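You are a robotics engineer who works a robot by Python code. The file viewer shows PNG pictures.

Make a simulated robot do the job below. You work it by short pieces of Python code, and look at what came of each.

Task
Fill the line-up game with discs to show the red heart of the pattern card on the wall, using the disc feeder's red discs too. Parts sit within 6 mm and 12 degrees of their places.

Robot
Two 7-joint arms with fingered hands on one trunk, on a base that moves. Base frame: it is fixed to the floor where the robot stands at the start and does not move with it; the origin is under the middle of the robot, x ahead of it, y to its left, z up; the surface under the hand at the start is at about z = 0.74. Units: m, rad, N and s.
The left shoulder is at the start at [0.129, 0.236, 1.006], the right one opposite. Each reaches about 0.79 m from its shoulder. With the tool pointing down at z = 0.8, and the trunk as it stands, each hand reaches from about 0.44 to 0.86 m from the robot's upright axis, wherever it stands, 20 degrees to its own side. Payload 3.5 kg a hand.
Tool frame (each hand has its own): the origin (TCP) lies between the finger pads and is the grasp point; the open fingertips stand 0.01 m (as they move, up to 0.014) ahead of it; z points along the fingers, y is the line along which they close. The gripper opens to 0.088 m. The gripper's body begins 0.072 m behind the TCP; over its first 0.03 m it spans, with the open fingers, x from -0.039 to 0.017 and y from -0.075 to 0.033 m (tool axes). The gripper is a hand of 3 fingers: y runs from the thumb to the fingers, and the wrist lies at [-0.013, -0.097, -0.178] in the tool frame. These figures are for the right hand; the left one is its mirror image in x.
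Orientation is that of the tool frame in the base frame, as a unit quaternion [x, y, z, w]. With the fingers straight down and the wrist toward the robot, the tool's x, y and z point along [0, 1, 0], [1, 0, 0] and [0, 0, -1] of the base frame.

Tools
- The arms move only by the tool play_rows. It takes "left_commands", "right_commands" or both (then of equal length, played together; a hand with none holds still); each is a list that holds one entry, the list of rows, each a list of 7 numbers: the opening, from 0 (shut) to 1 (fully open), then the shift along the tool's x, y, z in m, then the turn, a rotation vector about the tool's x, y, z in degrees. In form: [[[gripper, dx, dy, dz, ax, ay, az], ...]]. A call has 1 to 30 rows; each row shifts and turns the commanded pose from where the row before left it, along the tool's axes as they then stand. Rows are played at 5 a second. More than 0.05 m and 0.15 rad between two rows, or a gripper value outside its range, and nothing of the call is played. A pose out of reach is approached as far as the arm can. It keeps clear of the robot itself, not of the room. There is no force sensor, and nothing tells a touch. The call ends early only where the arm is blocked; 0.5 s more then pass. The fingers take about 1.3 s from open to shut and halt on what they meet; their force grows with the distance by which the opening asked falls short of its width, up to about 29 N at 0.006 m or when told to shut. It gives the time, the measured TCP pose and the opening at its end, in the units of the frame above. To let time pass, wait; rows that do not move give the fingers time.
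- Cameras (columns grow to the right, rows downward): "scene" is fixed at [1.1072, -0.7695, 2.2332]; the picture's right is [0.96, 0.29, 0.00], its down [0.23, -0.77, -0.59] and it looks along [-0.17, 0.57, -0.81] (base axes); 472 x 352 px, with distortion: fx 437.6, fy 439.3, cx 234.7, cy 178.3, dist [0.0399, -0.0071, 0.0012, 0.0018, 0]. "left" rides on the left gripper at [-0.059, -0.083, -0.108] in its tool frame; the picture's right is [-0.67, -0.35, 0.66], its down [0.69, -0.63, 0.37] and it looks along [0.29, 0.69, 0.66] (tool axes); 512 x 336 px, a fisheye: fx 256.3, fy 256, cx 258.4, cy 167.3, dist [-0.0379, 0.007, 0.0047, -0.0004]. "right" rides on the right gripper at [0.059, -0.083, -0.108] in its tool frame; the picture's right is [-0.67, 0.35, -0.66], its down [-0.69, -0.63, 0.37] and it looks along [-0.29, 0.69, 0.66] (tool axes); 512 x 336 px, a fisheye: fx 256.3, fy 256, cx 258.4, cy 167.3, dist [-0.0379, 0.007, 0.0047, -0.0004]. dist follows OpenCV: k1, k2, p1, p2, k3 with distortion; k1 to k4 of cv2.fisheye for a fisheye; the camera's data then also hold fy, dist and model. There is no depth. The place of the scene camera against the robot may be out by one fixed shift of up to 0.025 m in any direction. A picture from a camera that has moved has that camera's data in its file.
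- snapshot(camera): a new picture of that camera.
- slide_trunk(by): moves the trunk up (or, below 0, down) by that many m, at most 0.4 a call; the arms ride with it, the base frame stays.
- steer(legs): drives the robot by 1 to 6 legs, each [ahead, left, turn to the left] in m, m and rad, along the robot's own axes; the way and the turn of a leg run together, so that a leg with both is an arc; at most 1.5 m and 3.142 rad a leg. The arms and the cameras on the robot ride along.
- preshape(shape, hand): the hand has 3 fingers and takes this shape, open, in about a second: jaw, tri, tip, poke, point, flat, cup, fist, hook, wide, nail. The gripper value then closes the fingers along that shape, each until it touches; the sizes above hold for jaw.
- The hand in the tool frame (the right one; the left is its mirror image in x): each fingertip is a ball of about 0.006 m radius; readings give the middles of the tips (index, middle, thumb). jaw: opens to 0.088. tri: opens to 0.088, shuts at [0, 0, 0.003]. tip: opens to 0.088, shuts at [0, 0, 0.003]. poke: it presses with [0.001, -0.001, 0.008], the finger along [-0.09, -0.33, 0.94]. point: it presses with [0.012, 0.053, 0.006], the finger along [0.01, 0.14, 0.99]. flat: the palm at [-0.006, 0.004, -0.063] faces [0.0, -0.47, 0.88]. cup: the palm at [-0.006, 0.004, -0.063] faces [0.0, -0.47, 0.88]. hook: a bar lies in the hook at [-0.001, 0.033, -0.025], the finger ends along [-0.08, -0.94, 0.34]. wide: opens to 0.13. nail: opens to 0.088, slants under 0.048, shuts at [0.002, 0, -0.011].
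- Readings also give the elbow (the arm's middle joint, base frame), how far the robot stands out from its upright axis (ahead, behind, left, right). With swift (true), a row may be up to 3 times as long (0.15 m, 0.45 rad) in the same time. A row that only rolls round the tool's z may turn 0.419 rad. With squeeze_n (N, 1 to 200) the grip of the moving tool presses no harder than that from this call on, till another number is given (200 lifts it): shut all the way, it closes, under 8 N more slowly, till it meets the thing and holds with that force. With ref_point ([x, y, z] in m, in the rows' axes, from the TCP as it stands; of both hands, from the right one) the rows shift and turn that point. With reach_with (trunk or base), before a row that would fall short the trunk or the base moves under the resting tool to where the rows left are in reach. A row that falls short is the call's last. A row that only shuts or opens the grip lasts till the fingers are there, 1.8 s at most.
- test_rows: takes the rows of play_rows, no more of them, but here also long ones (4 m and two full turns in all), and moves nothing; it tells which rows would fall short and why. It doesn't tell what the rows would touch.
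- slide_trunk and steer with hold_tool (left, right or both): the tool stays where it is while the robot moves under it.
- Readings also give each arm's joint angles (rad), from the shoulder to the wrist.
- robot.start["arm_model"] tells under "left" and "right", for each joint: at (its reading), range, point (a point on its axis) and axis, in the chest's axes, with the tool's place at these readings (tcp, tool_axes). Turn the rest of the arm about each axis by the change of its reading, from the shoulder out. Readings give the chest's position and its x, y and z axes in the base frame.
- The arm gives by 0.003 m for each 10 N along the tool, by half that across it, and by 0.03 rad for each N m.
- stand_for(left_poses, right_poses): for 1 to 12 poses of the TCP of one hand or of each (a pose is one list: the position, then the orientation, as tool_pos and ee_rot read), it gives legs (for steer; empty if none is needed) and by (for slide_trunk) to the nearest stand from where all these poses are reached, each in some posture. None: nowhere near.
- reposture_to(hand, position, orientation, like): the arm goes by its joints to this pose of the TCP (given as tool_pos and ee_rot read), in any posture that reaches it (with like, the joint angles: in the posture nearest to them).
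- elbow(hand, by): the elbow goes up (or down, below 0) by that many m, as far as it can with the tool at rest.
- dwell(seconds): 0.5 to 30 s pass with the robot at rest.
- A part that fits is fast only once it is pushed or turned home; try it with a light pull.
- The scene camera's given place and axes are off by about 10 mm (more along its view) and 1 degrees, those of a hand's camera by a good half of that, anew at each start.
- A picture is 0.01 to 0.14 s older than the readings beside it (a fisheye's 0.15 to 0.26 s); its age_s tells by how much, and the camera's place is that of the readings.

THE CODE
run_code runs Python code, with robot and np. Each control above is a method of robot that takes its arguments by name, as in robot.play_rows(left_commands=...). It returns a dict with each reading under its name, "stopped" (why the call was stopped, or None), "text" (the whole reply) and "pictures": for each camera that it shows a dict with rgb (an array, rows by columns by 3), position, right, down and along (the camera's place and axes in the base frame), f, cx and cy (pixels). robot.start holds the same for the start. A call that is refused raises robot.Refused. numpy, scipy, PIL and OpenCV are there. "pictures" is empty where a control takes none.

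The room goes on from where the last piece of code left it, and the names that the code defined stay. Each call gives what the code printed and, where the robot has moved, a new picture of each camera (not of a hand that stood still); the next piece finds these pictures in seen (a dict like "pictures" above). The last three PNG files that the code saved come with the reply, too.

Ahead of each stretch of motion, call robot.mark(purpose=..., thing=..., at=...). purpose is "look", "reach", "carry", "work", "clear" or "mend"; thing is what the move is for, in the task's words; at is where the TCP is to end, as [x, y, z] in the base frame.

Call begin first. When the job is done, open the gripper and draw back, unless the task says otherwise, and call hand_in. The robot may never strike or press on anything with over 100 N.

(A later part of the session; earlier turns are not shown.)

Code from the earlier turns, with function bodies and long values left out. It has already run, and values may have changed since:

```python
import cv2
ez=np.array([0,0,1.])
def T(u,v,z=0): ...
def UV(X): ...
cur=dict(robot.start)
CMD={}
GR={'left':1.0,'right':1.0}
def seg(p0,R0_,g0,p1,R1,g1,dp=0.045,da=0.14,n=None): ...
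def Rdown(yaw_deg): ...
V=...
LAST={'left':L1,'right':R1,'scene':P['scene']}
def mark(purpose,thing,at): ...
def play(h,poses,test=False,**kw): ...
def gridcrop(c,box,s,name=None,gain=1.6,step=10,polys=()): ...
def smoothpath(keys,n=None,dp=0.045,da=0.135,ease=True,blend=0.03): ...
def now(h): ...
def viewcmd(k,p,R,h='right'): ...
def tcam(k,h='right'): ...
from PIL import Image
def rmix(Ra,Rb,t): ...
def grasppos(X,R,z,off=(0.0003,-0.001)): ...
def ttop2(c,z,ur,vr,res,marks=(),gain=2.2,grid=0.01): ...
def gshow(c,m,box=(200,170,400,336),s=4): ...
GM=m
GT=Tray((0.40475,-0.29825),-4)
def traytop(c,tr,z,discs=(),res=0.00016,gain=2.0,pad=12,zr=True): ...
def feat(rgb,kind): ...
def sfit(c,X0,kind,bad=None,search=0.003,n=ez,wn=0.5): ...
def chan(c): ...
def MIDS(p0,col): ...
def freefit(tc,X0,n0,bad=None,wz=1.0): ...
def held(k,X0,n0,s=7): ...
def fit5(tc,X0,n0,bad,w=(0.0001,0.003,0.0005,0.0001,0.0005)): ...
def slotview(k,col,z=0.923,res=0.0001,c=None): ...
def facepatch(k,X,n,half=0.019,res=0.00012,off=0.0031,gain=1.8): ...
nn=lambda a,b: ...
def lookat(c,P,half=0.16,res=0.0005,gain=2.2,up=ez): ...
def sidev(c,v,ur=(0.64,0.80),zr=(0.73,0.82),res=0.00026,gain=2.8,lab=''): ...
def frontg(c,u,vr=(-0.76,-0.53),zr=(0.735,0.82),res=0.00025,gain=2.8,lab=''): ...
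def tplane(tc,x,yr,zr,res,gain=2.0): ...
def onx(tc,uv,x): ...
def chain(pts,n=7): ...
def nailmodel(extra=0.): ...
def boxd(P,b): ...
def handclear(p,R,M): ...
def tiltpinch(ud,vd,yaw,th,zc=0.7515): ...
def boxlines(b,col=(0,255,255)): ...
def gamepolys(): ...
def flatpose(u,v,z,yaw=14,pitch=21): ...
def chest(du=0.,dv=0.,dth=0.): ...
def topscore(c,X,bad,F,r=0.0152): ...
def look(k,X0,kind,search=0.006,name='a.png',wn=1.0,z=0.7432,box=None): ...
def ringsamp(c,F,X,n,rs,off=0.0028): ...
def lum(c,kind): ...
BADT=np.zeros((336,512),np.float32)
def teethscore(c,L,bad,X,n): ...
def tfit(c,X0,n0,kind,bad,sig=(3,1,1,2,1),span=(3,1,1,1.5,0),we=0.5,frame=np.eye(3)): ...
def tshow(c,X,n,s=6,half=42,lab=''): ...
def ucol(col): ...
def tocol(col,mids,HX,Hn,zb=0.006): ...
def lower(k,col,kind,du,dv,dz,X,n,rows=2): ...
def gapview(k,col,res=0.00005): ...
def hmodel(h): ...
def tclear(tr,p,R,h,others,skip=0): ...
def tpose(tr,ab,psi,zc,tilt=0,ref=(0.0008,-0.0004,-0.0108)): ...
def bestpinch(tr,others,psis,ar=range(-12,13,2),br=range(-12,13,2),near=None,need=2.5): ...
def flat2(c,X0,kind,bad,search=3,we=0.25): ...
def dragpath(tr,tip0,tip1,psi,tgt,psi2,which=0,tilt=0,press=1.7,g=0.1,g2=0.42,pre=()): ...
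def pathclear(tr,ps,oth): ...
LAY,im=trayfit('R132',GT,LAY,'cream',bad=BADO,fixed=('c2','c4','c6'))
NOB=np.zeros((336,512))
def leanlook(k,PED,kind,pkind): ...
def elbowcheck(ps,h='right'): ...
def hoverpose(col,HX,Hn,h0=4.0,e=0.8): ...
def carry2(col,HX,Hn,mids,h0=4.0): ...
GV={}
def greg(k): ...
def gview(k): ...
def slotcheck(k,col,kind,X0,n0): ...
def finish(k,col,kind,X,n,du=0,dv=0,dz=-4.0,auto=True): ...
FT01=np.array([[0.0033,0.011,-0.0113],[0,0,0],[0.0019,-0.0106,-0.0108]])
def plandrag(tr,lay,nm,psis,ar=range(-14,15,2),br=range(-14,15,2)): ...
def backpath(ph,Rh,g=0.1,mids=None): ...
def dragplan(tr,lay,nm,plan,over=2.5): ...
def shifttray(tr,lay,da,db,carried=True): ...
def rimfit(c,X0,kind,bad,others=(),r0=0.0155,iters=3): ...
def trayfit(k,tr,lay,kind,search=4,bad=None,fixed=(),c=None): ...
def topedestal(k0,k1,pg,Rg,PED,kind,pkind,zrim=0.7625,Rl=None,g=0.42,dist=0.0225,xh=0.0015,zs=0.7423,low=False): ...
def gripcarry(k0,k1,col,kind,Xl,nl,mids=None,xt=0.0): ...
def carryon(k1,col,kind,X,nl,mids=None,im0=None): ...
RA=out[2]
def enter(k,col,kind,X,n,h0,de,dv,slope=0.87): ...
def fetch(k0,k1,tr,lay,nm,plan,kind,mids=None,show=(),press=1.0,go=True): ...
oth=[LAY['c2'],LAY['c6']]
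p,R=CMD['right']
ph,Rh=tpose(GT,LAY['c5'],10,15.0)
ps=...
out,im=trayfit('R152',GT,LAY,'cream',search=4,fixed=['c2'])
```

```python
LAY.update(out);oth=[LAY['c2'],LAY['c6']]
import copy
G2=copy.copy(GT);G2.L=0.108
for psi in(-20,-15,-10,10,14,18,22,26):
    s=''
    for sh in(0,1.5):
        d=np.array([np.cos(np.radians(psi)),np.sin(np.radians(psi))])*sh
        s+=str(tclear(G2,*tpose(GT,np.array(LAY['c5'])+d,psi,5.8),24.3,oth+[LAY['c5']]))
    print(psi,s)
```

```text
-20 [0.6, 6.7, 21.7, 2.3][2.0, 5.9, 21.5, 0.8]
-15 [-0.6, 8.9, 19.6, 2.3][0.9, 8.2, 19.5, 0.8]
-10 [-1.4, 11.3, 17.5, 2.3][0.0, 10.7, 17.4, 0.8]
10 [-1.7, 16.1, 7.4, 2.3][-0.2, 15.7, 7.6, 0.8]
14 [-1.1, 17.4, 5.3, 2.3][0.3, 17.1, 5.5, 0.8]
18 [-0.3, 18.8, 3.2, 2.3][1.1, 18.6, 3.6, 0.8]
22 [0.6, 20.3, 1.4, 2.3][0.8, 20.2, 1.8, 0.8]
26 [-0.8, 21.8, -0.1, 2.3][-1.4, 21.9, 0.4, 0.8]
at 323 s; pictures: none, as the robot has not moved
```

```python
c=viewcmd('R152',*CMD['right']);RA=rimfit(c,sfit(c,RA,'red',None,search=0.006,wn=1),'redT',NOB);print(UV(RA))
psi=19;ab=np.array(LAY['c5'])+1.0*np.array([np.cos(np.radians(psi)),np.sin(np.radians(psi))])
pg,Rg=tpose(GT,ab,psi,4.0,ref=(0.0012,-0.0004,-0.0106))
out=topedestal('R153','R154',pg,Rg,RA,'cream','red',Rl=Rdown(14),g=0.41)
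```

```text
[ 0.42145452 -0.18410404  0.7432    ]
right cmd [ 0.4124 -0.2805  0.7386] cam [ 0.8 -0.5 -0.2] rd [-0.6  1.   1. ] deg [-0.08  0.21 -0.01] open 0.0265 q [ 0.79  0.77 -0.5   2.28  1.18 -1.99  1.45] elb [ 0.2  -0.55  0.8 ] t 326.0
[[0.0014, 0.0188, -0.0102], [-0.0068, -0.0031, -0.0456], [0.0012, -0.0205, -0.0123]]
right cmd [ 0.4275 -0.2068  0.7364] cam [ 1.1 -1.  -0.7] rd [1.7 1.1 0.7] deg [-0.07  0.24  0.22] open 0.0416 q [ 0.96  0.58 -0.67  2.14  1.12 -2.08  1.58] elb [ 0.24 -0.48  0.8 ] t 329.1
[[0.0015, 0.0261, -0.0096], [-0.0072, -0.0028, -0.0402], [0.0008, -0.0269, -0.0119]]
az 177.5 L 22.6
stand [26.2  0.7 -6.8] lean [  2.2  -0.3 -10.9] [0.27 0.01 0.96] teeth [  3.2  -0.2 -10.5] [ 0.28 -0.02  0.96] 0.36
at 329 s; pictures: scene, right, a.png
```

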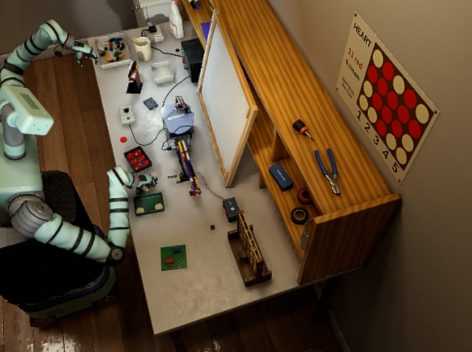

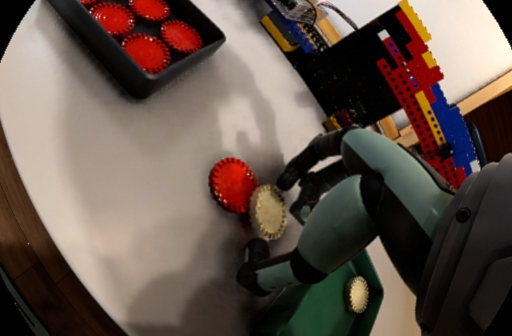

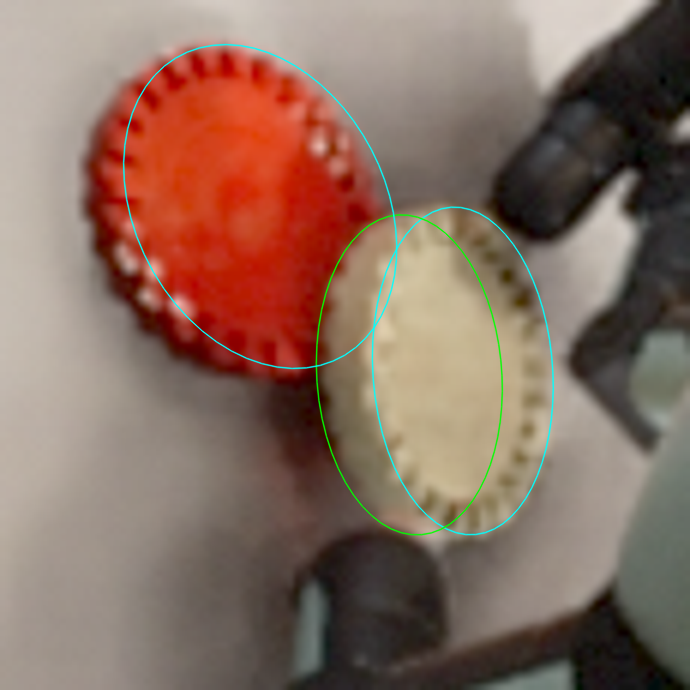

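```python
RA=out[2];print(UV(RA))
HX=np.array([-0.001,-0.0002,-0.0098]);Hn=nn(0.25,-0.02)
ps,p1,R1=carry2(5,HX,Hn,MIDS(CMD['right'][0],5),h0=5.5);elbowcheck(ps);print(len(ps),UV(p1));print(play('right',ps,test=True))
print(np.round([UV(p) for p,_,_ in ps],3))
```

```text
[ 0.42189771 -0.18118451  0.7432    ]
arm axis to table 0.102 at row 0 [ 0.25 -0.48  0.8 ] end elbow [ 0.3  -0.51  0.89] miss 0.0000 joint room 0.19
23 [ 0.7232898  -0.71668357  0.94243455]
every row is in reach
right fingertips at the last pose, as now bent (base frame): [[1.013, -0.187, 0.947], [0.971, -0.181, 0.947], [0.981, -0.144, 0.948]]
[[ 0.428 -0.207  0.758]
 [ 0.433 -0.238  0.786]
 [ 0.44  -0.278  0.8  ]
 [ 0.447 -0.317  0.815]
 [ 0.455 -0.357  0.828]
 [ 0.465 -0.393  0.84 ]
 [ 0.475 -0.427  0.85 ]
 [ 0.484 -0.461  0.859]
 [ 0.494 -0.495  0.869]
 [ 0.504 -0.529  0.879]
 [ 0.515 -0.563  0.889]
 [ 0.528 -0.591  0.9  ]
 [ 0.546 -0.613  0.912]
 [ 0.565 -0.634  0.924]
 [ 0.584 -0.655  0.936]
 [ 0.602 -0.676  0.947]
 [ 0.623 -0.696  0.959]
 [ 0.657 -0.71   0.967]
 [ 0.699 -0.716  0.964]
 [ 0.715 -0.717  0.951]
 [ 0.721 -0.717  0.945]
 [ 0.723 -0.717  0.942]
 [ 0.723 -0.717  0.942]]
at 329 s; pictures: scene
```

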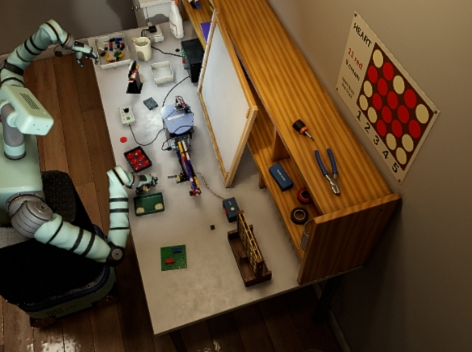

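```python
out2=gripcarry('R155','R156',5,'cream',out[0],out[1])
```

```text
right cmd [ 0.4269 -0.2047  0.7364] cam [ 0.8 -0.3 -1. ] rd [1.3 0.9 0.9] deg [-0.05  0.24  0.2 ] open 0.0268 q [ 0.96  0.58 -0.68  2.14  1.12 -2.08  1.59] elb [ 0.24 -0.49  0.79] t 331.1
gripped [  0.3   1.  -10.1] [0.28 0.01 0.96] [[0.0027, 0.0191, -0.0108], [-0.0072, -0.0029, -0.0444], [0.0011, -0.0214, -0.0118]] off -1.6
arm axis to table 0.101 at row 0 [ 0.25 -0.48  0.8 ] end elbow [ 0.29 -0.51  0.89] miss 0.0000 joint room 0.19
right cmd [ 0.7233 -0.7166  0.9424] cam [ 2.3 -0.1 -1.3] rd [1.9 0.5 0.3] deg [ 0.03 -0.06  0.29] open 0.0267 q [ 1.26  0.66  0.46  0.88 -0.14 -0.76  2.01] elb [ 0.3  -0.51  0.89] t 336.1
R156 disc [-1.9  1.7 -9.3] [ 0.24 -0.    0.97] tips [[1.1, 17.6, -9.5], [0.9, -21.9, -10.8]] | vs slot: bottom [-3.3  0.1  2.7] tips [-3.2  4.  21.4] n [ 1.   -0.   -0.01] tcp-cmd [ 1.6  1.3 -1.4] 26 [-0.4  2.3 -0.7]
lands at -0.9
at 336 s; pictures: scene, right, a.png
```

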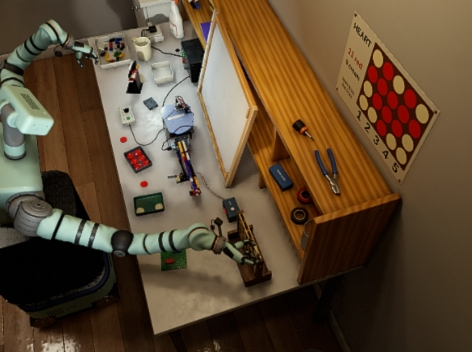

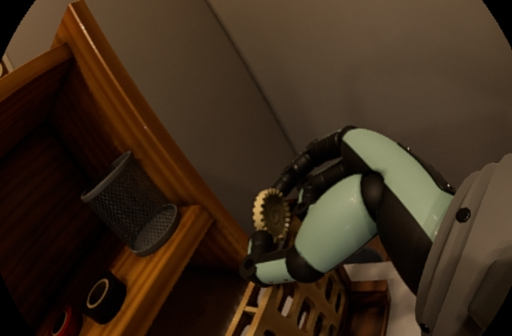

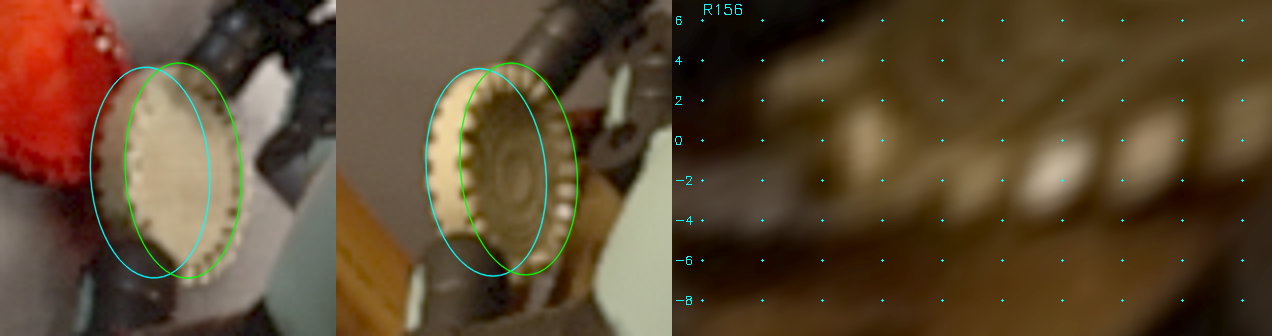

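```python
a=slotview('R156',5,res=0.00007)
c=gview('R156');b=gridcrop(c,(225,175,365,336),5,None,2.4,step=0)
Image.fromarray(np.clip(255*(a/255.)**(1/1.3),0,255).astype(np.uint8)).save('a.png');Image.fromarray(b).save('b.png')
Image.fromarray(gshow(c,GM)).save('c.png')
print([k for k in GV])
```

```text
['R136', 'R137', 'R138', 'R146', 'R147', 'R147f', 'R156']
at 336 s; pictures: a.png, b.png, c.png
```

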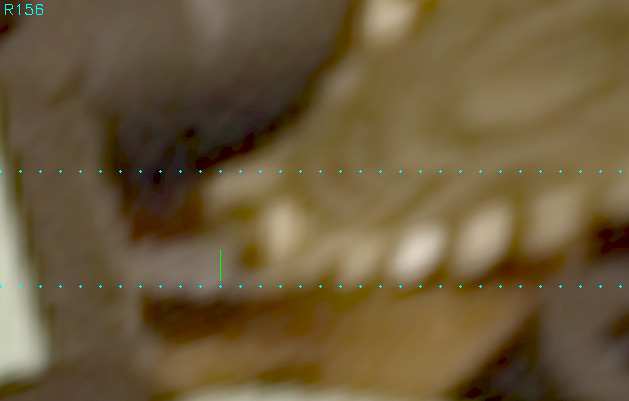

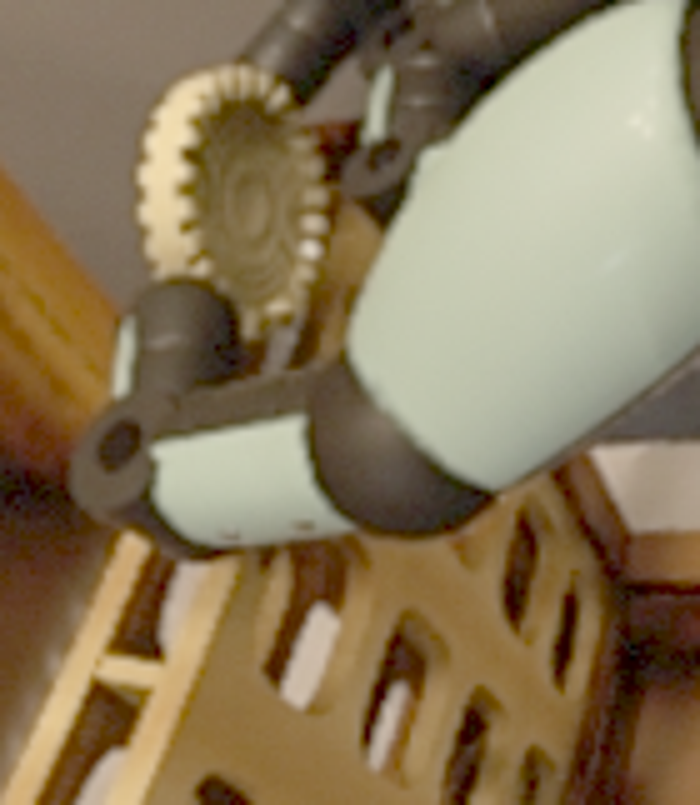

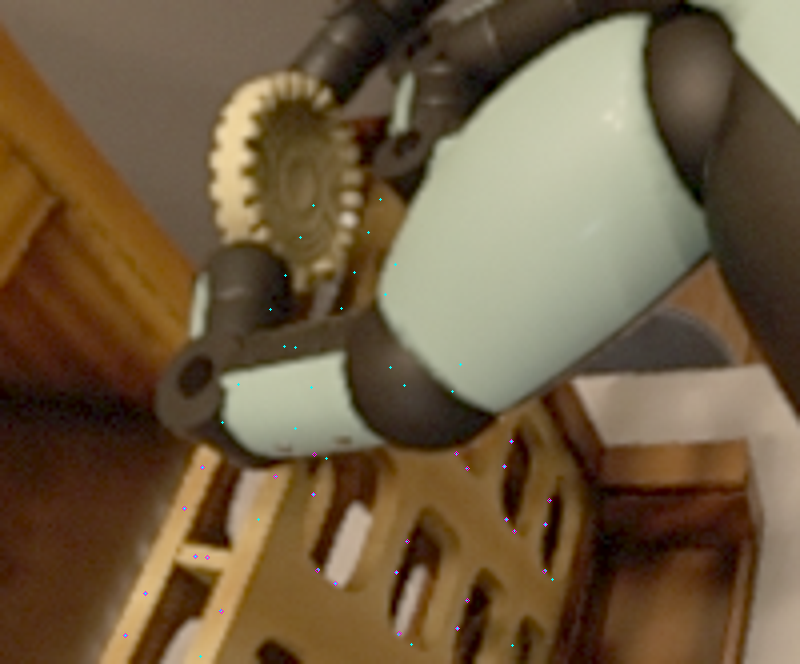

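```python
X,n,bot,tip=out2
res=enter('R157',5,'cream',X,n,3.2,1.8,0.0)
```

```text
right cmd [ 0.7286 -0.7166  0.9366] cam [ 1.6 -1.3 -0.8] rd [ 2.7 -0.4  2.3] deg [-0.12 -0.03  0.28] open 0.0267 q [ 1.28  0.67  0.45  0.83 -0.17 -0.72  2.03] elb [ 0.3  -0.51  0.9 ] t 337.1
R157 disc [-2.1  1.9 -9.2] [0.24 0.01 0.97] tips [[1.1, 17.6, -9.5], [0.9, -21.9, -10.8]] | vs slot: bottom [ 2.5 -3.4 -1.7] tips [ 2.5  0.7 17.2] n [ 1.   -0.01 -0.01] tcp-cmd [ 2.1 -2.   0.1] 12 [ 0.1 -0.  -0.4]
tips, disc, arm gave [ 0.  -0.2  1.3] free True
right cmd [ 0.7284 -0.7166  0.9326] cam [ 2.2 -1.   0.9] rd [ 2.7 -1.4  1.8] deg [-0.01 -0.05  0.25] open 0.0267 q [ 1.27  0.66  0.45  0.82 -0.18 -0.71  2.03] elb [ 0.3  -0.51  0.9 ] t 337.8
R157f disc [-2.   1.5 -9. ] [ 0.25 -0.    0.97] tips [[1.1, 17.6, -9.5], [0.9, -21.9, -10.8]] | vs slot: bottom [ 2.5  0.1 -5.5] tips [ 2.1  3.8 13.4] n [ 1.   -0.    0.01] tcp-cmd [1.9 1.1 0.4] 23 [-0.5  3.4 -0.8]
tips, disc, arm gave [0.  0.1 0.6] free True
{1: ['c', 'c'], 2: ['c'], 3: ['r', 'r', 'r'], 4: ['c'], 5: ['c']}
at 339 s; pictures: scene, right, b.png, a.png
```

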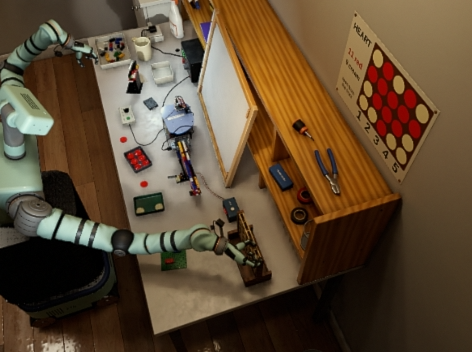

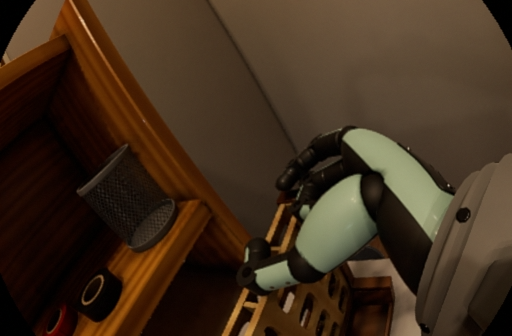

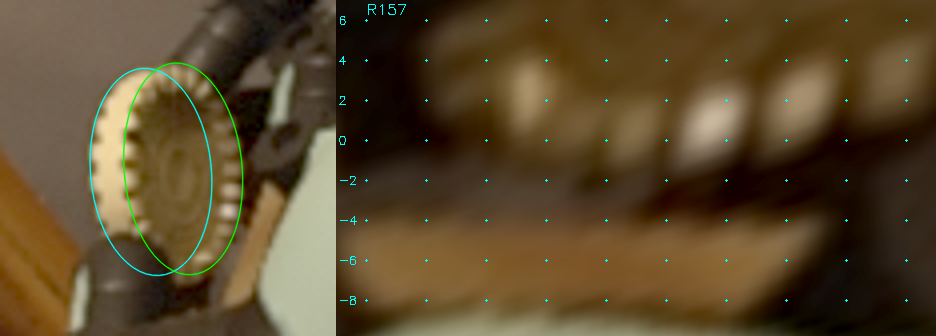

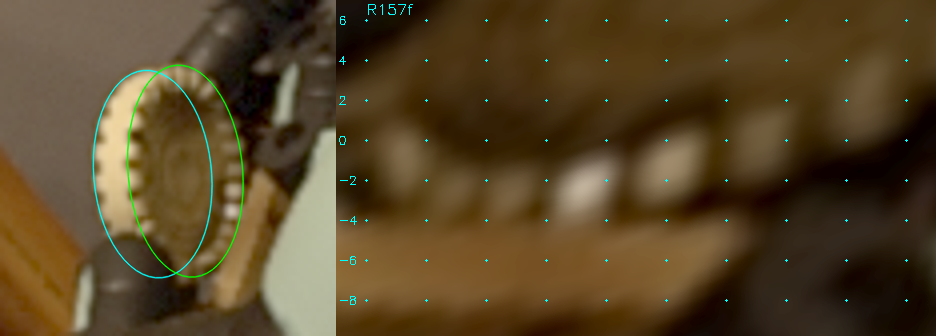

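```python
LAY.pop('c5',None);print(LAY)
GT.L=0.110
pl2=plandrag(GT,LAY,'c2',[6,12,18],range(-2,13,2),range(-10,11,2))
pl6=plandrag(GT,LAY,'c6',[-12,-6,0,6,12],range(-2,13,2),range(-10,11,2))
for nm,plan in(('c2',pl2),('c6',pl6)):
    t0,t1=dragplan(GT,LAY,nm,plan);print(nm,t0,t1)
```

```text
{'c2': (37.5, -21.5), 'c6': (-37.5, -21.2)}
c2 (3.9, 2.6, (6, 6), 6, 0, 0, array([-4.2,  4.2]))
c6 (4.4, -0.6, (0, -4), 12, 2, 0, array([6., 0.]))
c2 [ 33.3 -17.3] [-0.08329236 11.84414412]
c6 [-31.5 -21.2] [ 8.27237507 -2.9577373 ]
at 339 s; pictures: none, as the robot has not moved
```

```python
fetch('R158','R159',GT,LAY,'c2',pl2,'cream',show=('c6',),press=1.7)
```

```text
arm axis to table 0.133 at row 16 [ 0.21 -0.55  0.8 ] end elbow [ 0.21 -0.55  0.8 ] miss 0.0000 joint room 0.23
right cmd [ 0.4367 -0.3171  0.7639] cam [-1.  -1.6 -0.2] rd [-0.9 -0.6  0.8] deg [-0.16  0.18  0.27] open 0.0093 q [ 0.85  0.82 -0.44  2.25  1.28 -2.14  1.68] elb [ 0.21 -0.56  0.82] t 343.3
right cmd [ 0.4228 -0.2888  0.7499] cam [ 0.6 -1.6 -1.3] rd [0.3 0.1 0.2] deg [-0.15  0.18  0.23] open 0.0357 q [ 0.85  0.74 -0.52  2.27  1.23 -2.21  1.77] elb [ 0.22 -0.54  0.81] t 346.3
[[0.0005, 0.0245, -0.0107], [-0.0081, -0.0028, -0.0397], [0.0001, -0.024, -0.0107]]
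{'c2': (12.9, 6.4), 'c6': (-46.1, -8.4)}
clear 1 [-2.8, 3.8]
clear 6 [-2.4, 2.9]
clear 11 [-1.8, 2.4]
at 346 s; pictures: scene, right, a.png
```

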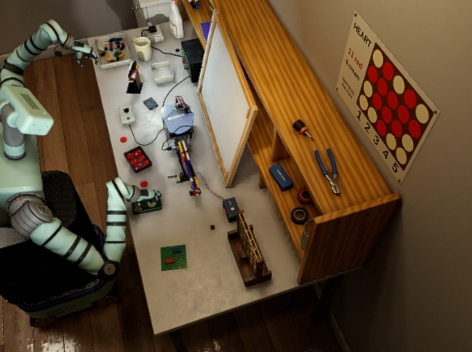

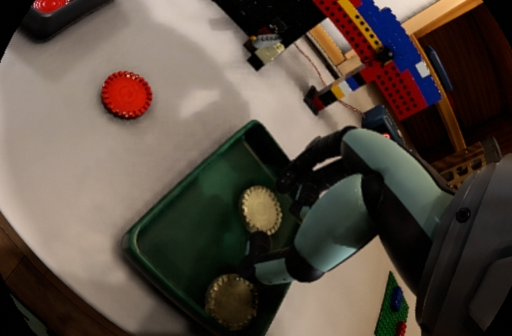

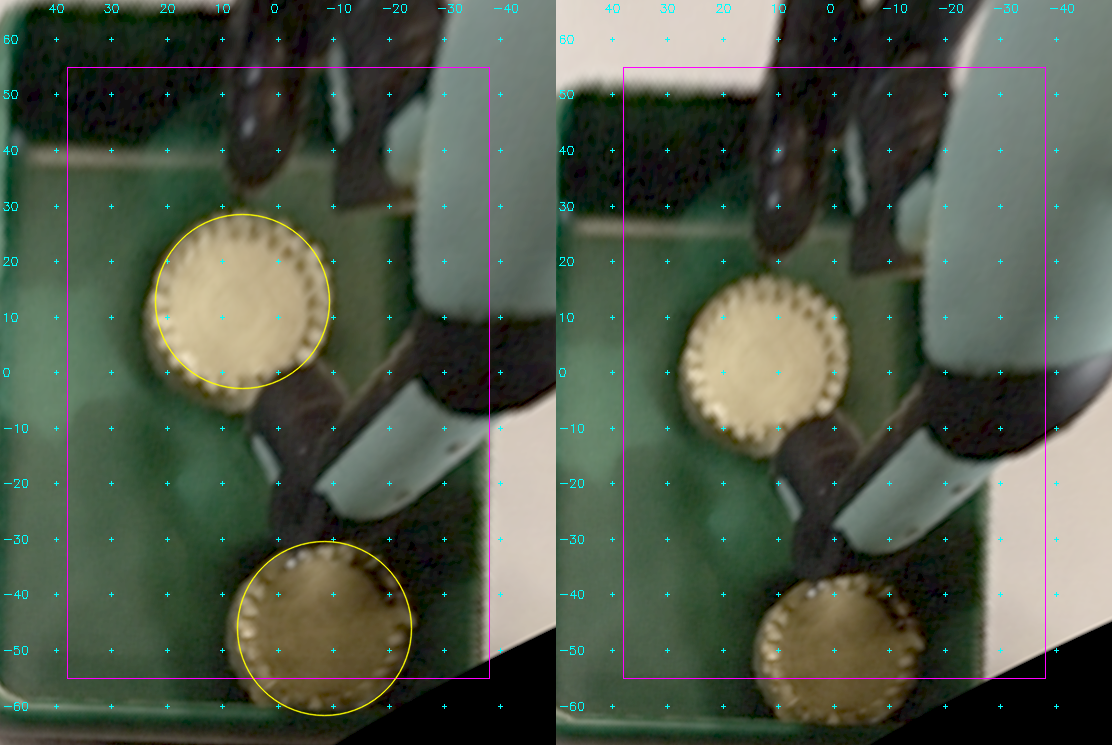

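```python
shifttray(GT,LAY,-7.5,13,carried=False);print(LAY,GT.c,GT.c-np.array([0.40475,-0.29825]))
c=viewcmd('R159',*CMD['right'])
Image.fromarray(np.hstack([traytop(c,GT,GT.zf+0.0061,list(LAY.values()),res=0.00018),traytop(c,GT,GT.zr,res=0.00018)])).save('a.png')
for psi in(-40,-30,0,20,30,40,50):
    s=''
    for tilt in(0,8,16,24):
        d=np.array([np.cos(np.radians(psi)),np.sin(np.radians(psi))])
        p,R=tpose(GT,np.array(LAY['c2'])+d*(15.8+5.8+1),psi,7.5,tilt,ref=(0.001,0.0245,-0.0104))
        s+=str(tclear(GT,p,R,24.5,[LAY['c6'],LAY['c2']]))
    print(psi,s)
```

```text
{'c2': (20.4, -6.6), 'c6': (-38.6, -21.4)} [ 0.40951301 -0.27991732] [0.00476301 0.01833268]
-40 [-0.3, 27.5, 1.1][-2.3, 29.2, 1.1][-4.4, 31.8, 1.1][-6.8, 35.4, 1.1]
-30 [-3.1, 21.4, 1.1][-5.3, 24.6, 1.1][-6.4, 28.2, 1.1][-6.8, 32.4, 1.1]
0 [-6.5, 5.2, 1.1][-6.5, 13.1, 1.1][-6.6, 20.3, 1.1][-6.8, 26.7, 1.1]
20 [-3.7, 3.7, 1.1][-6.0, 11.9, 1.1][-6.6, 19.5, 1.1][-6.8, 26.3, 1.1]
30 [-1.1, 5.4, 1.1][-3.0, 13.4, 1.1][-5.4, 20.7, 1.1][-6.8, 27.2, 1.1]
40 [-4.5, 9.4, 1.1][0.7, 16.4, 1.1][-1.5, 22.9, 1.1][-4.1, 28.8, 1.1]
50 [-7.3, 15.4, 1.1][-0.3, 20.6, 1.1][3.4, 26.0, 1.1][0.1, 31.0, 1.1]
at 346 s; pictures: a.png
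```

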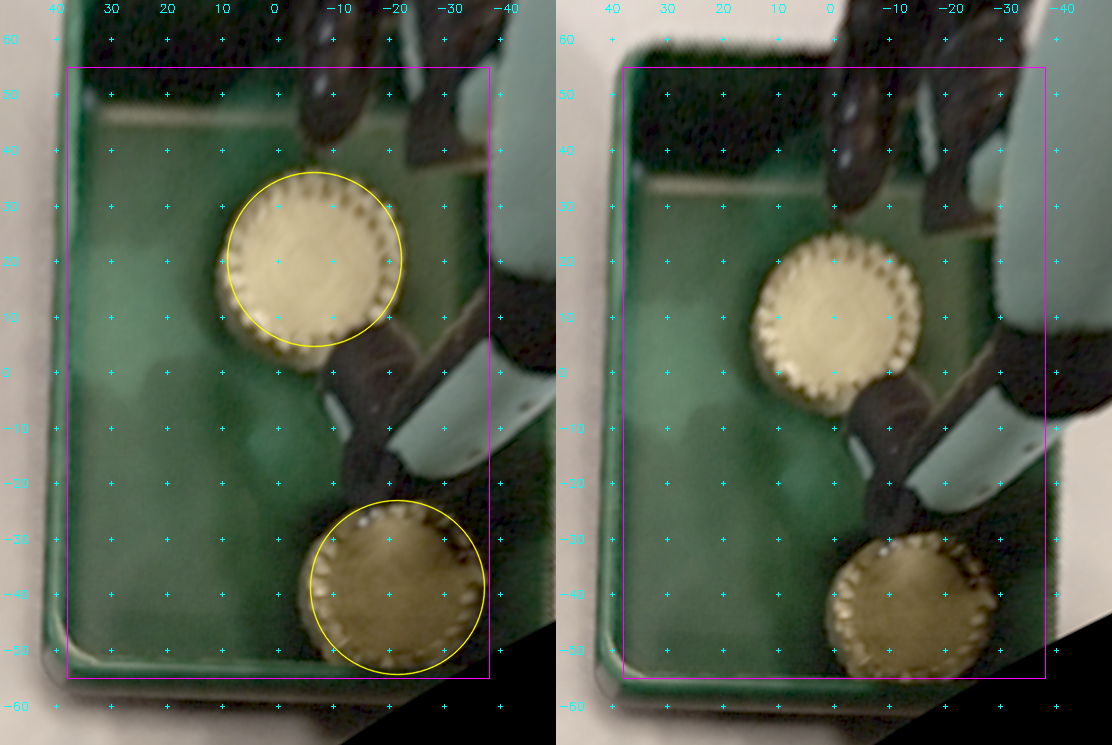

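```python
shifttray(GT,LAY,1,-0.7,carried=False);print(LAY)
for a in(2,6,9,12):
    print(a,[(psi,min(tclear(GT,*tpose(GT,(a,-6),psi,5.8),25,[LAY['c6']]))) for psi in(-20,-12,-6,0,6,12)])
```

```text
{'c2': (19.4, -5.8999999999999995), 'c6': (-39.6, -20.7)}
2 [(-20, 6.5), (-12, 2.4), (-6, -0.3), (0, -2.3), (6, -3.5), (12, -4.0)]
6 [(-20, 4.6), (-12, 3.6), (-6, 1.1), (0, -0.8), (6, -2.1), (12, -2.5)]
9 [(-20, 1.8), (-12, 0.8), (-6, 0.5), (0, 0.2), (6, -1.0), (12, -1.6)]
12 [(-20, -0.9), (-12, -1.9), (-6, -2.2), (0, -2.1), (6, -1.7), (12, -0.9)]
at 346 s; pictures: none, as the robot has not moved
```

```python
X0=np.array(LAY['c2']);t0=X0+(1,0);t1=t0+(-21,3)
ps=dragpath(GT,t0,t1,-2,(0,-3),-13,0,0,press=1.4)
print(pathclear(GT,ps,[]),[tclear(GT,p,R,6+47*g,[LAY['c6']])[1] for p,R,g in ps]);print(len(ps))
```

```text
[15.4, 16.5, 14.8, 14.6, 11.5, 4.3, -3.8, -3.8, 0.2, 2.9, 7.5, 7.5, 7.5] [9.7, 10.8, 6.6, 5.4, 4.4, 2.2, 0.2, 0.2, 4.1, 5.6, 9.3, 9.3, 9.3]
13
at 346 s; pictures: none, as the robot has not moved
```

```python
def dragpath(tr,tip0,tip1,psi,tgt,psi2,which=0,tilt=0,press=1.7,g=0.1,g2=0.42,pre=()):
    f=np.array(cur['right_fingertips']) if abs(GR['right']-g)<0.01 else np.array([FT01[0],FT01[0],FT01[2]]);ref=f[which] if which in(0,2) else (f[0]+f[2])/2
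    z=6.3+5.7;P_=lambda ab,zc:tpose(tr,ab,psi,zc,tilt,ref)+(g,)
    tip0,tip1=np.array(tip0,float),np.array(tip1,float);top=P_(tip0,z+5)
    ps=smoothpath([now('right')]+list(pre)+[top],dp=0.012 if abs(GR['right']-g)>0.01 else 0.018,da=0.1,blend=0.008,ease=False)+[P_(tip0,z),P_(tip0,z-press)]
    n=max(2,int(np.ceil(np.linalg.norm(tip1-tip0)/11)));ps+=[P_(tip0+(tip1-tip0)*t,z-press) for t in np.r_[0.3/n,np.arange(1,n+1)/n]]+[P_(tip1,z-press),P_(tip1,z+3)]
    ph,Rh=tpose(tr,tgt,psi2,z+3.5)
    ps+=seg(ps[-1][0],ps[-1][1],g,ph,Rh,g2,dp=0.012,da=0.1,n=max(2,int(np.ceil((ps[-1][1].inv()*Rh).magnitude()/0.1))))+[(ph,Rh,g2)]*2
    return ps
print(FT01)
ps=dragpath(GT,t0,t1,-4,(0,-3),-13,0,0,press=1.4)
print(pathclear(GT,ps,[]),[tclear(GT,p,R,6+47*g,[LAY['c6']])[1] for p,R,g in ps]);print(len(ps),[round(g,2) for _,_,g in ps])
```

```text
[[ 0.0033  0.011  -0.0113]
 [ 0.      0.      0.    ]
 [ 0.0019 -0.0106 -0.0108]]
[9.4, 16.4, 14.2, 13.7, 14.2, 15.2, 7.0, 7.0, 8.5, 7.8, 7.5, 7.5, 7.5] [11.8, 14.9, 10.6, 9.4, 8.3, 5.8, 2.4, 2.4, 5.9, 7.1, 9.3, 9.3, 9.3]
13 [0.26, 0.1, 0.1, 0.1, 0.1, 0.1, 0.1, 0.1, 0.1, 0.26, 0.42, 0.42, 0.42]
at 346 s; pictures: none, as the robot has not moved
```

```python
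mark('work','draw a cream disc to the middle of the tray',ps[-7][0]);play('right',ps);V['R160']=LAST['right']
LAY['c2']=(1,-3)
out,im=trayfit('R160',GT,LAY,'cream',search=6);Image.fromarray(im).save('a.png')
```

```text
right cmd [ 0.4103 -0.2846  0.7499] cam [-0.1 -0.4 -0.4] rd [0.2 0.1 1. ] deg [-0.25 -0.    0.21] open 0.0359 q [ 0.96  0.71 -0.68  2.27  1.5  -2.7   2.5 ] elb [ 0.24 -0.52  0.81] t 349.1
{'c2': (4.9, -3.5), 'c6': (-40.8, -20.5)}
at 349 s; pictures: scene, right, a.png
```

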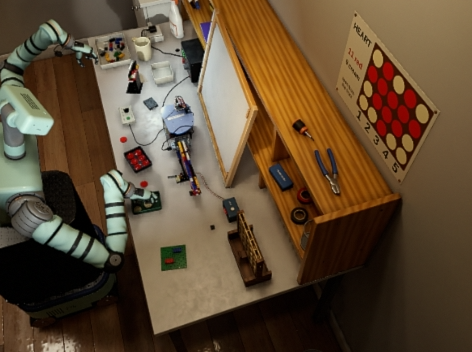

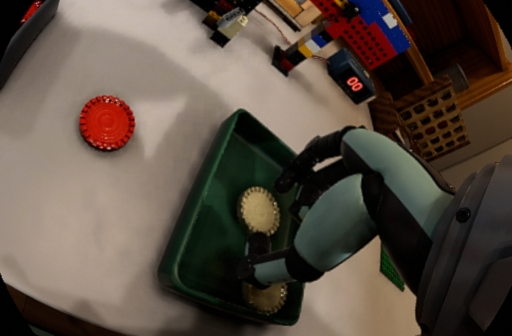

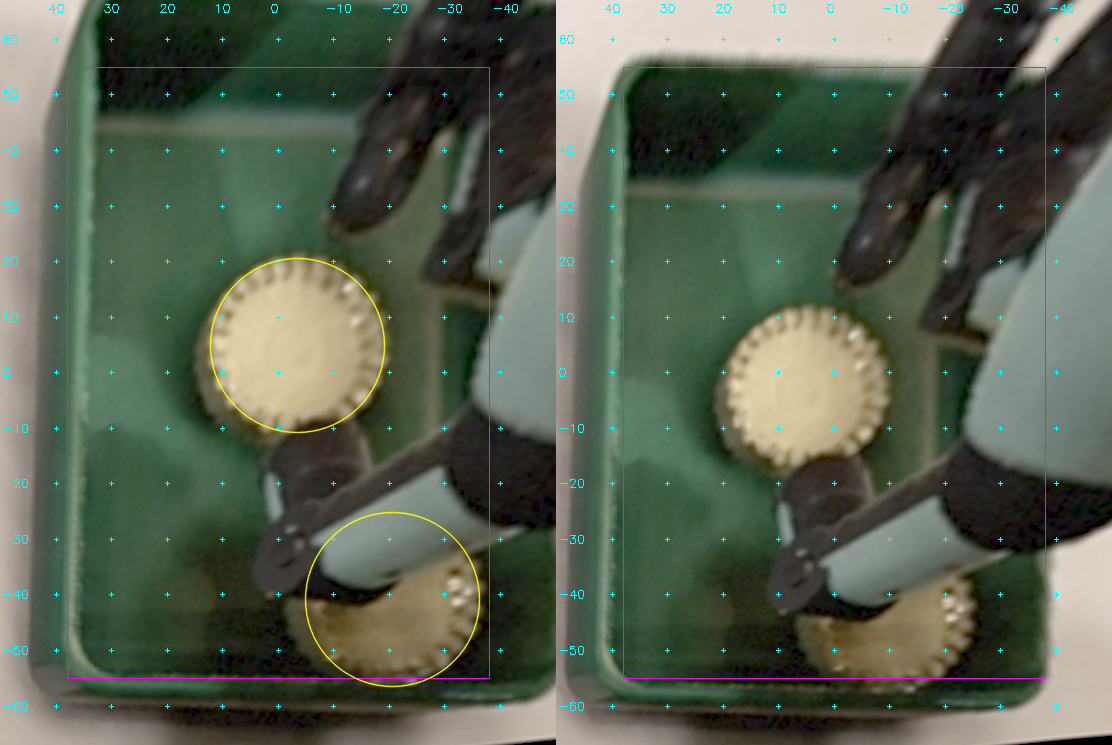

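```python
LAY.update(out);shifttray(GT,LAY,-2,0,carried=False);print(LAY)
print(tclear(GT,*tpose(GT,np.array(LAY['c2'])-(0.7,0),-13,5.8),24.5,[LAY['c6']]))
c=viewcmd('R160',*CMD['right']);RA=rimfit(c,sfit(c,RA,'red',None,search=0.006,wn=1),'redT',NOB);print(UV(RA))
pg,Rg=tpose(GT,np.array(LAY['c2'])-(0.7,0),-13,4.0,ref=(0.0012,-0.0004,-0.0106))
out=topedestal('R161','R162',pg,Rg,RA,'cream','red',Rl=Rdown(4),g=0.42)
```

```text
{'c2': (6.9, -3.5), 'c6': (-38.8, -20.5)}
[3.9, 6.1]
[ 0.42141454 -0.18107816  0.7432    ]
right cmd [ 0.4144 -0.2858  0.7386] cam [ 0.5 -0.2 -0.2] rd [ 0.9  0.2 -0.5] deg [-0.23  0.03  0.29] open 0.0266 q [ 0.97  0.74 -0.72  2.25  1.4  -2.56  2.43] elb [ 0.24 -0.53  0.82] t 351.4
[[0.0007, 0.0192, -0.0113], [-0.007, -0.003, -0.0449], [0.0018, -0.021, -0.0113]]
right cmd [ 0.4235 -0.2045  0.7364] cam [ 0.2 -0.8  0.9] rd [0.4 0.  3.2] deg [-0.06 -0.13  0.18] open 0.0408 q [ 1.09  0.65 -0.84  2.15  1.19 -2.17  1.96] elb [ 0.27 -0.49  0.83] t 354.6
[[0.0015, 0.0257, -0.0111], [-0.007, -0.0029, -0.0405], [0.0004, -0.0259, -0.0121]]
az 203.7 L 28.9
stand [30.7 -6.1 -6.8] lean [  3.3   5.9 -10.1] [ 0.2  -0.09  0.98] teeth [  4.2   4.4 -10.2] [0.08 0.04 1.  ] 0.39
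at 355 s; pictures: scene, right, a.png
```

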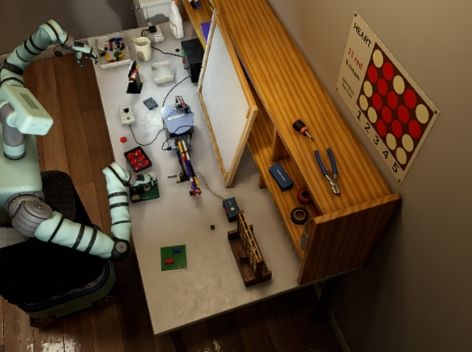

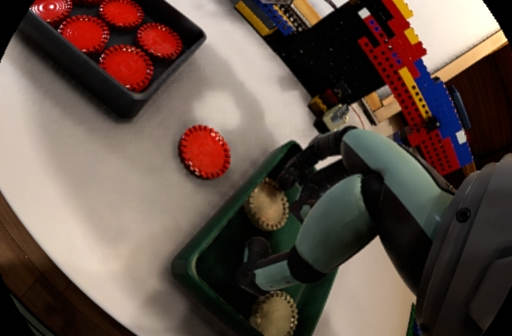

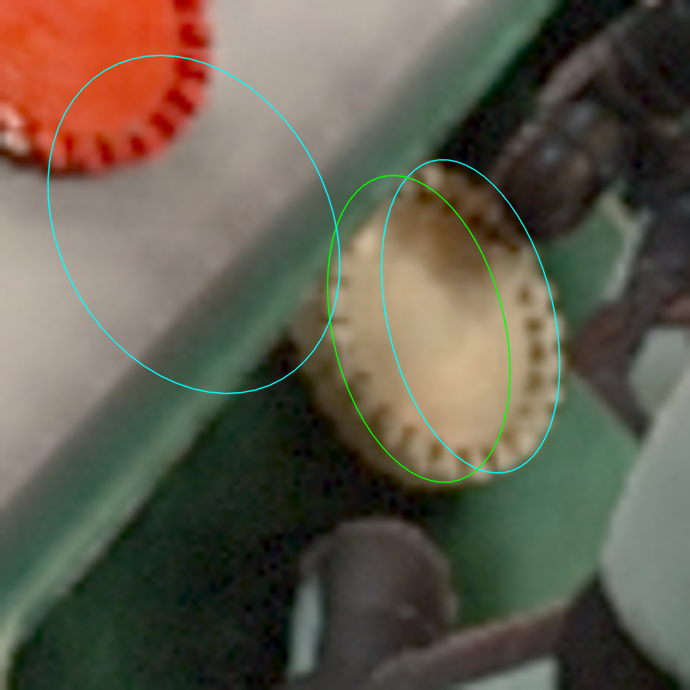

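```python
p,R=CMD['right'];pm=p+T(0.0002,-0.0004,0.0018);c=viewcmd('R162',pm,R)
im1=ttop2(c,0.7625,(0.33,0.50),(-0.29,-0.12),0.00028);im2=ttop2(c,0.7513,(0.33,0.50),(-0.29,-0.12),0.00028)
Image.fromarray(np.hstack([im1,im2])).save('a.png')
s=seen['scene'];Image.fromarray(cv2.resize(s['rgb'][130:230,100:200],None,fx=8,fy=8,interpolation=cv2.INTER_CUBIC)).save('b.png')
```

```text
at 355 s; pictures: a.png, b.png
```

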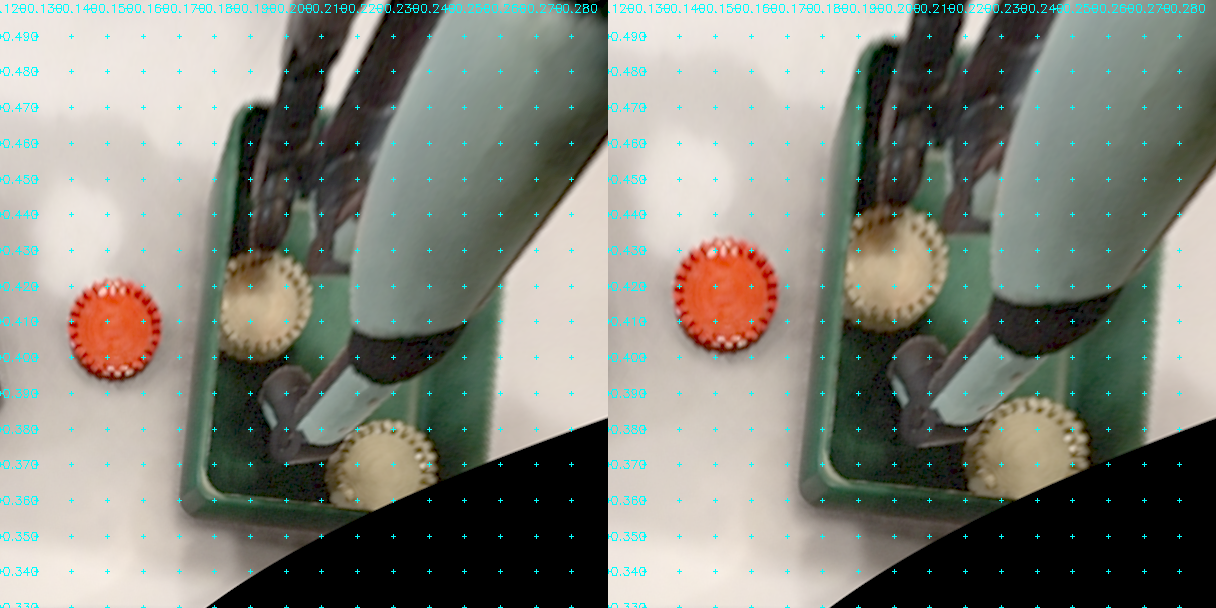

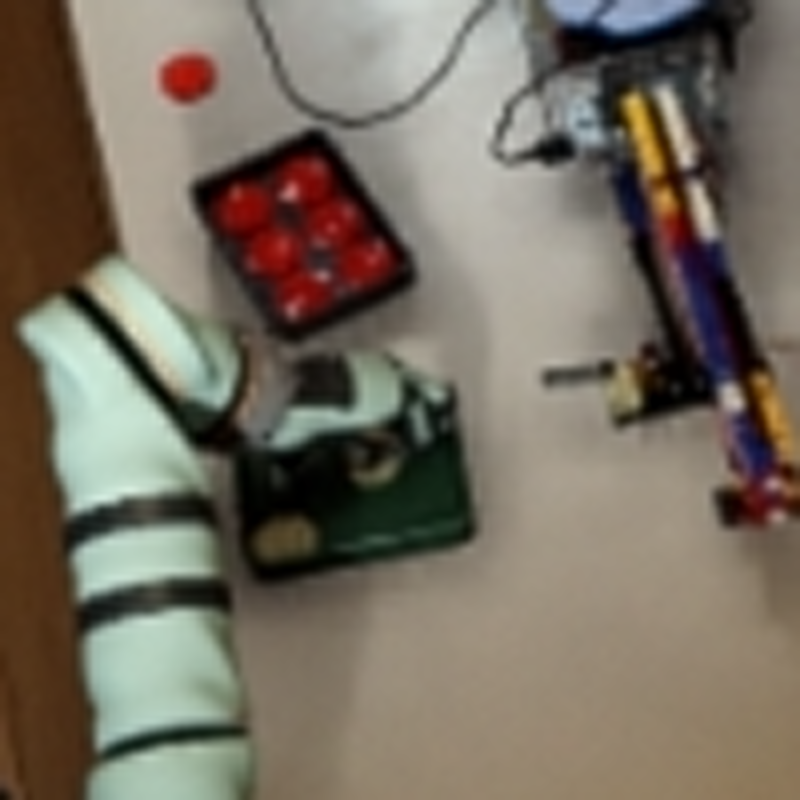

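```python
p,R=CMD['right'];p1=p+T(-0.004,-0.074,0.001)
mark('mend','green tray, back to its place',p1)
ts=[0.06,0.22,0.45,0.68,0.88,1.0];ps=[(p+(p1-p)*t*[1,1,0]+0.001*ez,R,0.46) for t in ts]
ph=p1+0.0065*ez
ps+=[(p1,R,0.46),(ph,R,0.46),(ph,R,0.46),(ph,R,0.46)]
elbowcheck(ps);play('right',ps);V['R163']=LAST['right']
c=viewcmd('R163',*CMD['right'])
im1=ttop2(c,0.7625,(0.33,0.50),(-0.36,-0.19),0.00028);im2=ttop2(c,0.7513,(0.33,0.50),(-0.36,-0.19),0.00028)
Image.fromarray(np.hstack([im1,im2])).save('a.png')
```

```text
arm axis to table 0.112 at row 0 [ 0.26 -0.5   0.83] end elbow [ 0.23 -0.56  0.85] miss 0.0000 joint room 0.26
right cmd [ 0.4195 -0.2785  0.7439] cam [ 0.2 -0.7  0.1] rd [1.  0.1 1.5] deg [-0.1   0.11  0.04] open 0.0415 q [ 0.97  0.89 -0.72  2.27  1.22 -2.02  1.82] elb [ 0.23 -0.56  0.85] t 356.7
at 357 s; pictures: scene, right, a.png
```

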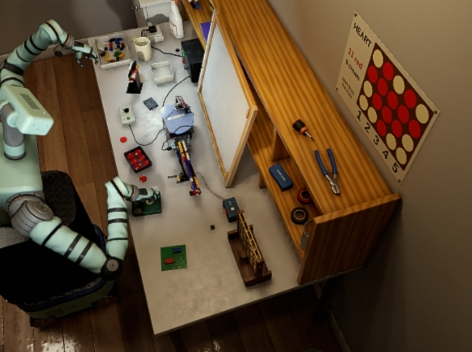

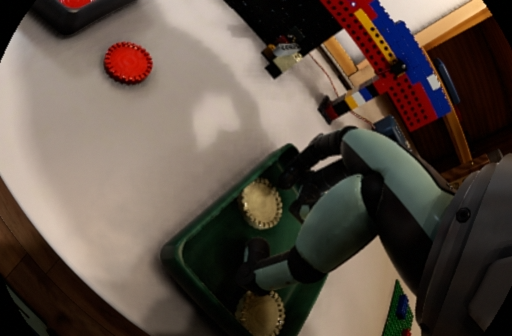

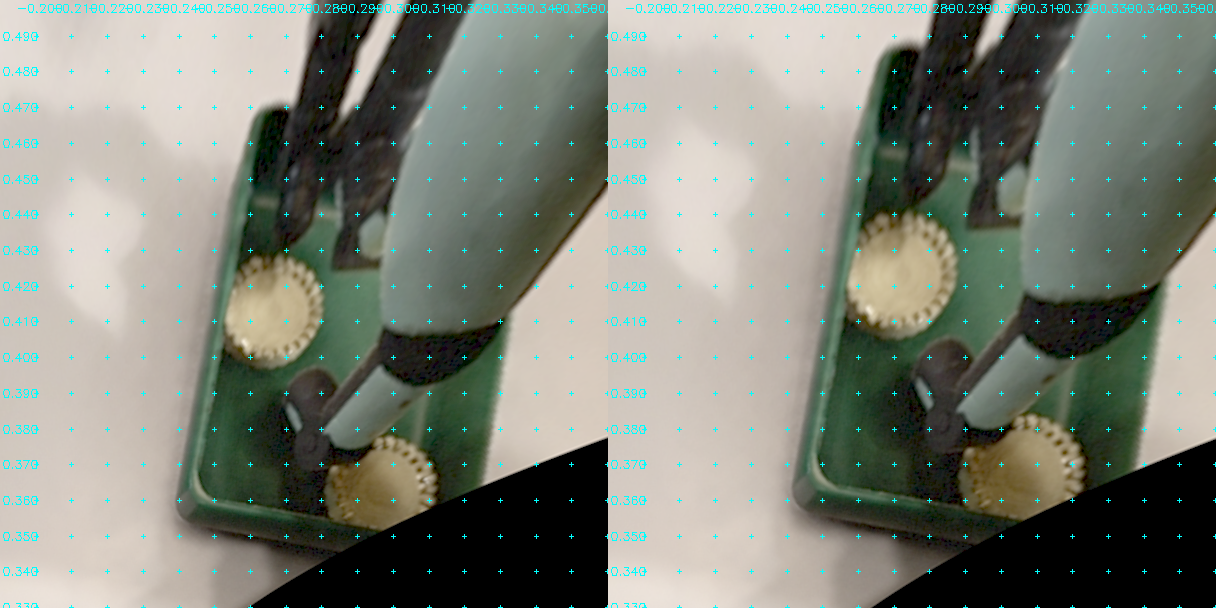

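```python
GT.c=np.array([0.4084,-0.2913]);GT.yaw=-9.6;LAY.update(c2=(10.6,21.5),c6=(-38.5,-21))
out,im=trayfit('R163',GT,LAY,'cream',search=3);Image.fromarray(im).save('a.png');LAY['c2']=out['c2']
RA=T(0.418,-0.153,0.7432);RA=rimfit(c,sfit(c,RA,'red',None,search=0.008,wn=1),'redT',NOB);print(UV(RA))
for psi in(-8,-4,0,4,8,12): print(psi,tclear(GT,*tpose(GT,np.array(LAY['c2'])-(1,0.5),psi,5.8),24.5,[LAY['c6'],LAY['c2']]))
def topedestal(k0,k1,pg,Rg,PED,kind,pkind,zrim=0.7625,Rl=None,g=0.42,dist=0.0225,xh=0.0015,zs=0.7423,low=False,wall=0.06,away=np.zeros(3)):
    Rl=Rl or Rg;mark('reach',kind+' disc',pg);p,R=CMD['right']
    if p[2]-pg[2]<0.0055: pre=[(pg*[1,1,0]+p[2]*ez,Rg,g)] if (R.inv()*Rg).magnitude()<0.1 else seg(p,R,GR['right'],pg*[1,1,0]+p[2]*ez,Rg,g,da=0.1)
    else:
        pre=seg(p,R,GR['right'],pg+0.0085*ez,Rg,g,dp=0.01,da=0.1) if (R.inv()*Rg).magnitude()>0.02 or np.linalg.norm((p-pg)[:2])>0.002 else []
        pre=[(a,b,g) for a,b,_ in pre]+[(pg+0.005*ez,Rg,g),(pg+0.001*ez,Rg,g)]
    r=play('right',pre+[(pg,Rg,g),(pg,Rg,0),(pg,Rg,0)],squeeze_n=9);V[k0]=LAST['right'];print(cur['right_fingertips'])
    if not 0.0245<cur['right_opening']<0.031: print('NOT HELD');return None
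    pl=grasppos(PED-Rl.apply([dist,0,0]),Rl,zs,(xh,-0.0004));zt=zrim+0.0065
    at=lambda t,z,o=0:((pg+(pl-pg)*t+o)*[1,1,0]+z*ez,rmix(Rg,Rl,t),0)
    L=np.linalg.norm((pl-pg)[:2]);n=max(2,int(np.ceil(L/0.04)),int(np.ceil((Rg.inv()*Rl).magnitude()/0.14)));ts=np.linspace(0,0.98,n+1)[1:]
    if low and L<0.03: ps=[at(0,0.740),at(0.1,0.7465),at(0.9,0.7465)]
    elif low: ps=[at(0.002/L,0.7378)]+[at(t,0.7385) for t in np.linspace(0,1-0.034/L,n+1)[1:-1]]+[at(1-0.034/L,0.7405),at(1-0.018/L,0.7465),at(1-0.002/L,0.7465)]
    else: ps=[at(0,pg[2]+0.010,away),at(0,zt-0.003,away)]+[at(t,float(np.interp(t*L,[wall,L],[zt,0.749]))) for t in ts]
    ps+=[at(1,zs+0.001),at(1,zs)]
    p2=pl+Rl.apply([0.0005,0,0]);p2[2]=0.7364
    ps+=[(pl,Rl,0.46),(p2+0.001*ez,Rl,0.46),(p2,Rl,0.46),(p2,Rl,0.46)]
    mark('carry',kind+' disc, onto the lying disc for a deeper grip',pl)
    r=play('right',ps,squeeze_n=6);V[k1]=LAST['right'];print(cur['right_fingertips'])
    return leanlook(k1,PED,kind,pkind)
tc=tcam('R161');X,n,sc=tfit(tc,np.array([0.001,-0.0005,-0.007]),np.array([0,0,1.]),'cream',BADT,sig=(5,3,0.7,0.8,0.8),span=(3,1,0,0,0));print(X,n);Image.fromarray(tshow(tc,X,n)).save('b.png')
```

```text
{'c2': (13.5, 21.1), 'c6': (-37.2, -22.6)}
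[ 0.42404781 -0.15380558  0.7432    ]
-8 [-2.1, 27.0, 2.4]
-4 [-2.2, 24.3, 2.3]
0 [-2.1, 21.5, 2.3]
4 [-1.9, 18.8, 2.3]
8 [-1.5, 16.2, 2.2]
12 [-0.9, 13.7, 2.2]
[ 0.00181257  0.00034022 -0.00674521] [ 1.91895973e-02 -9.46468514e-04  9.99815415e-01]
at 357 s; pictures: a.png, b.png
```

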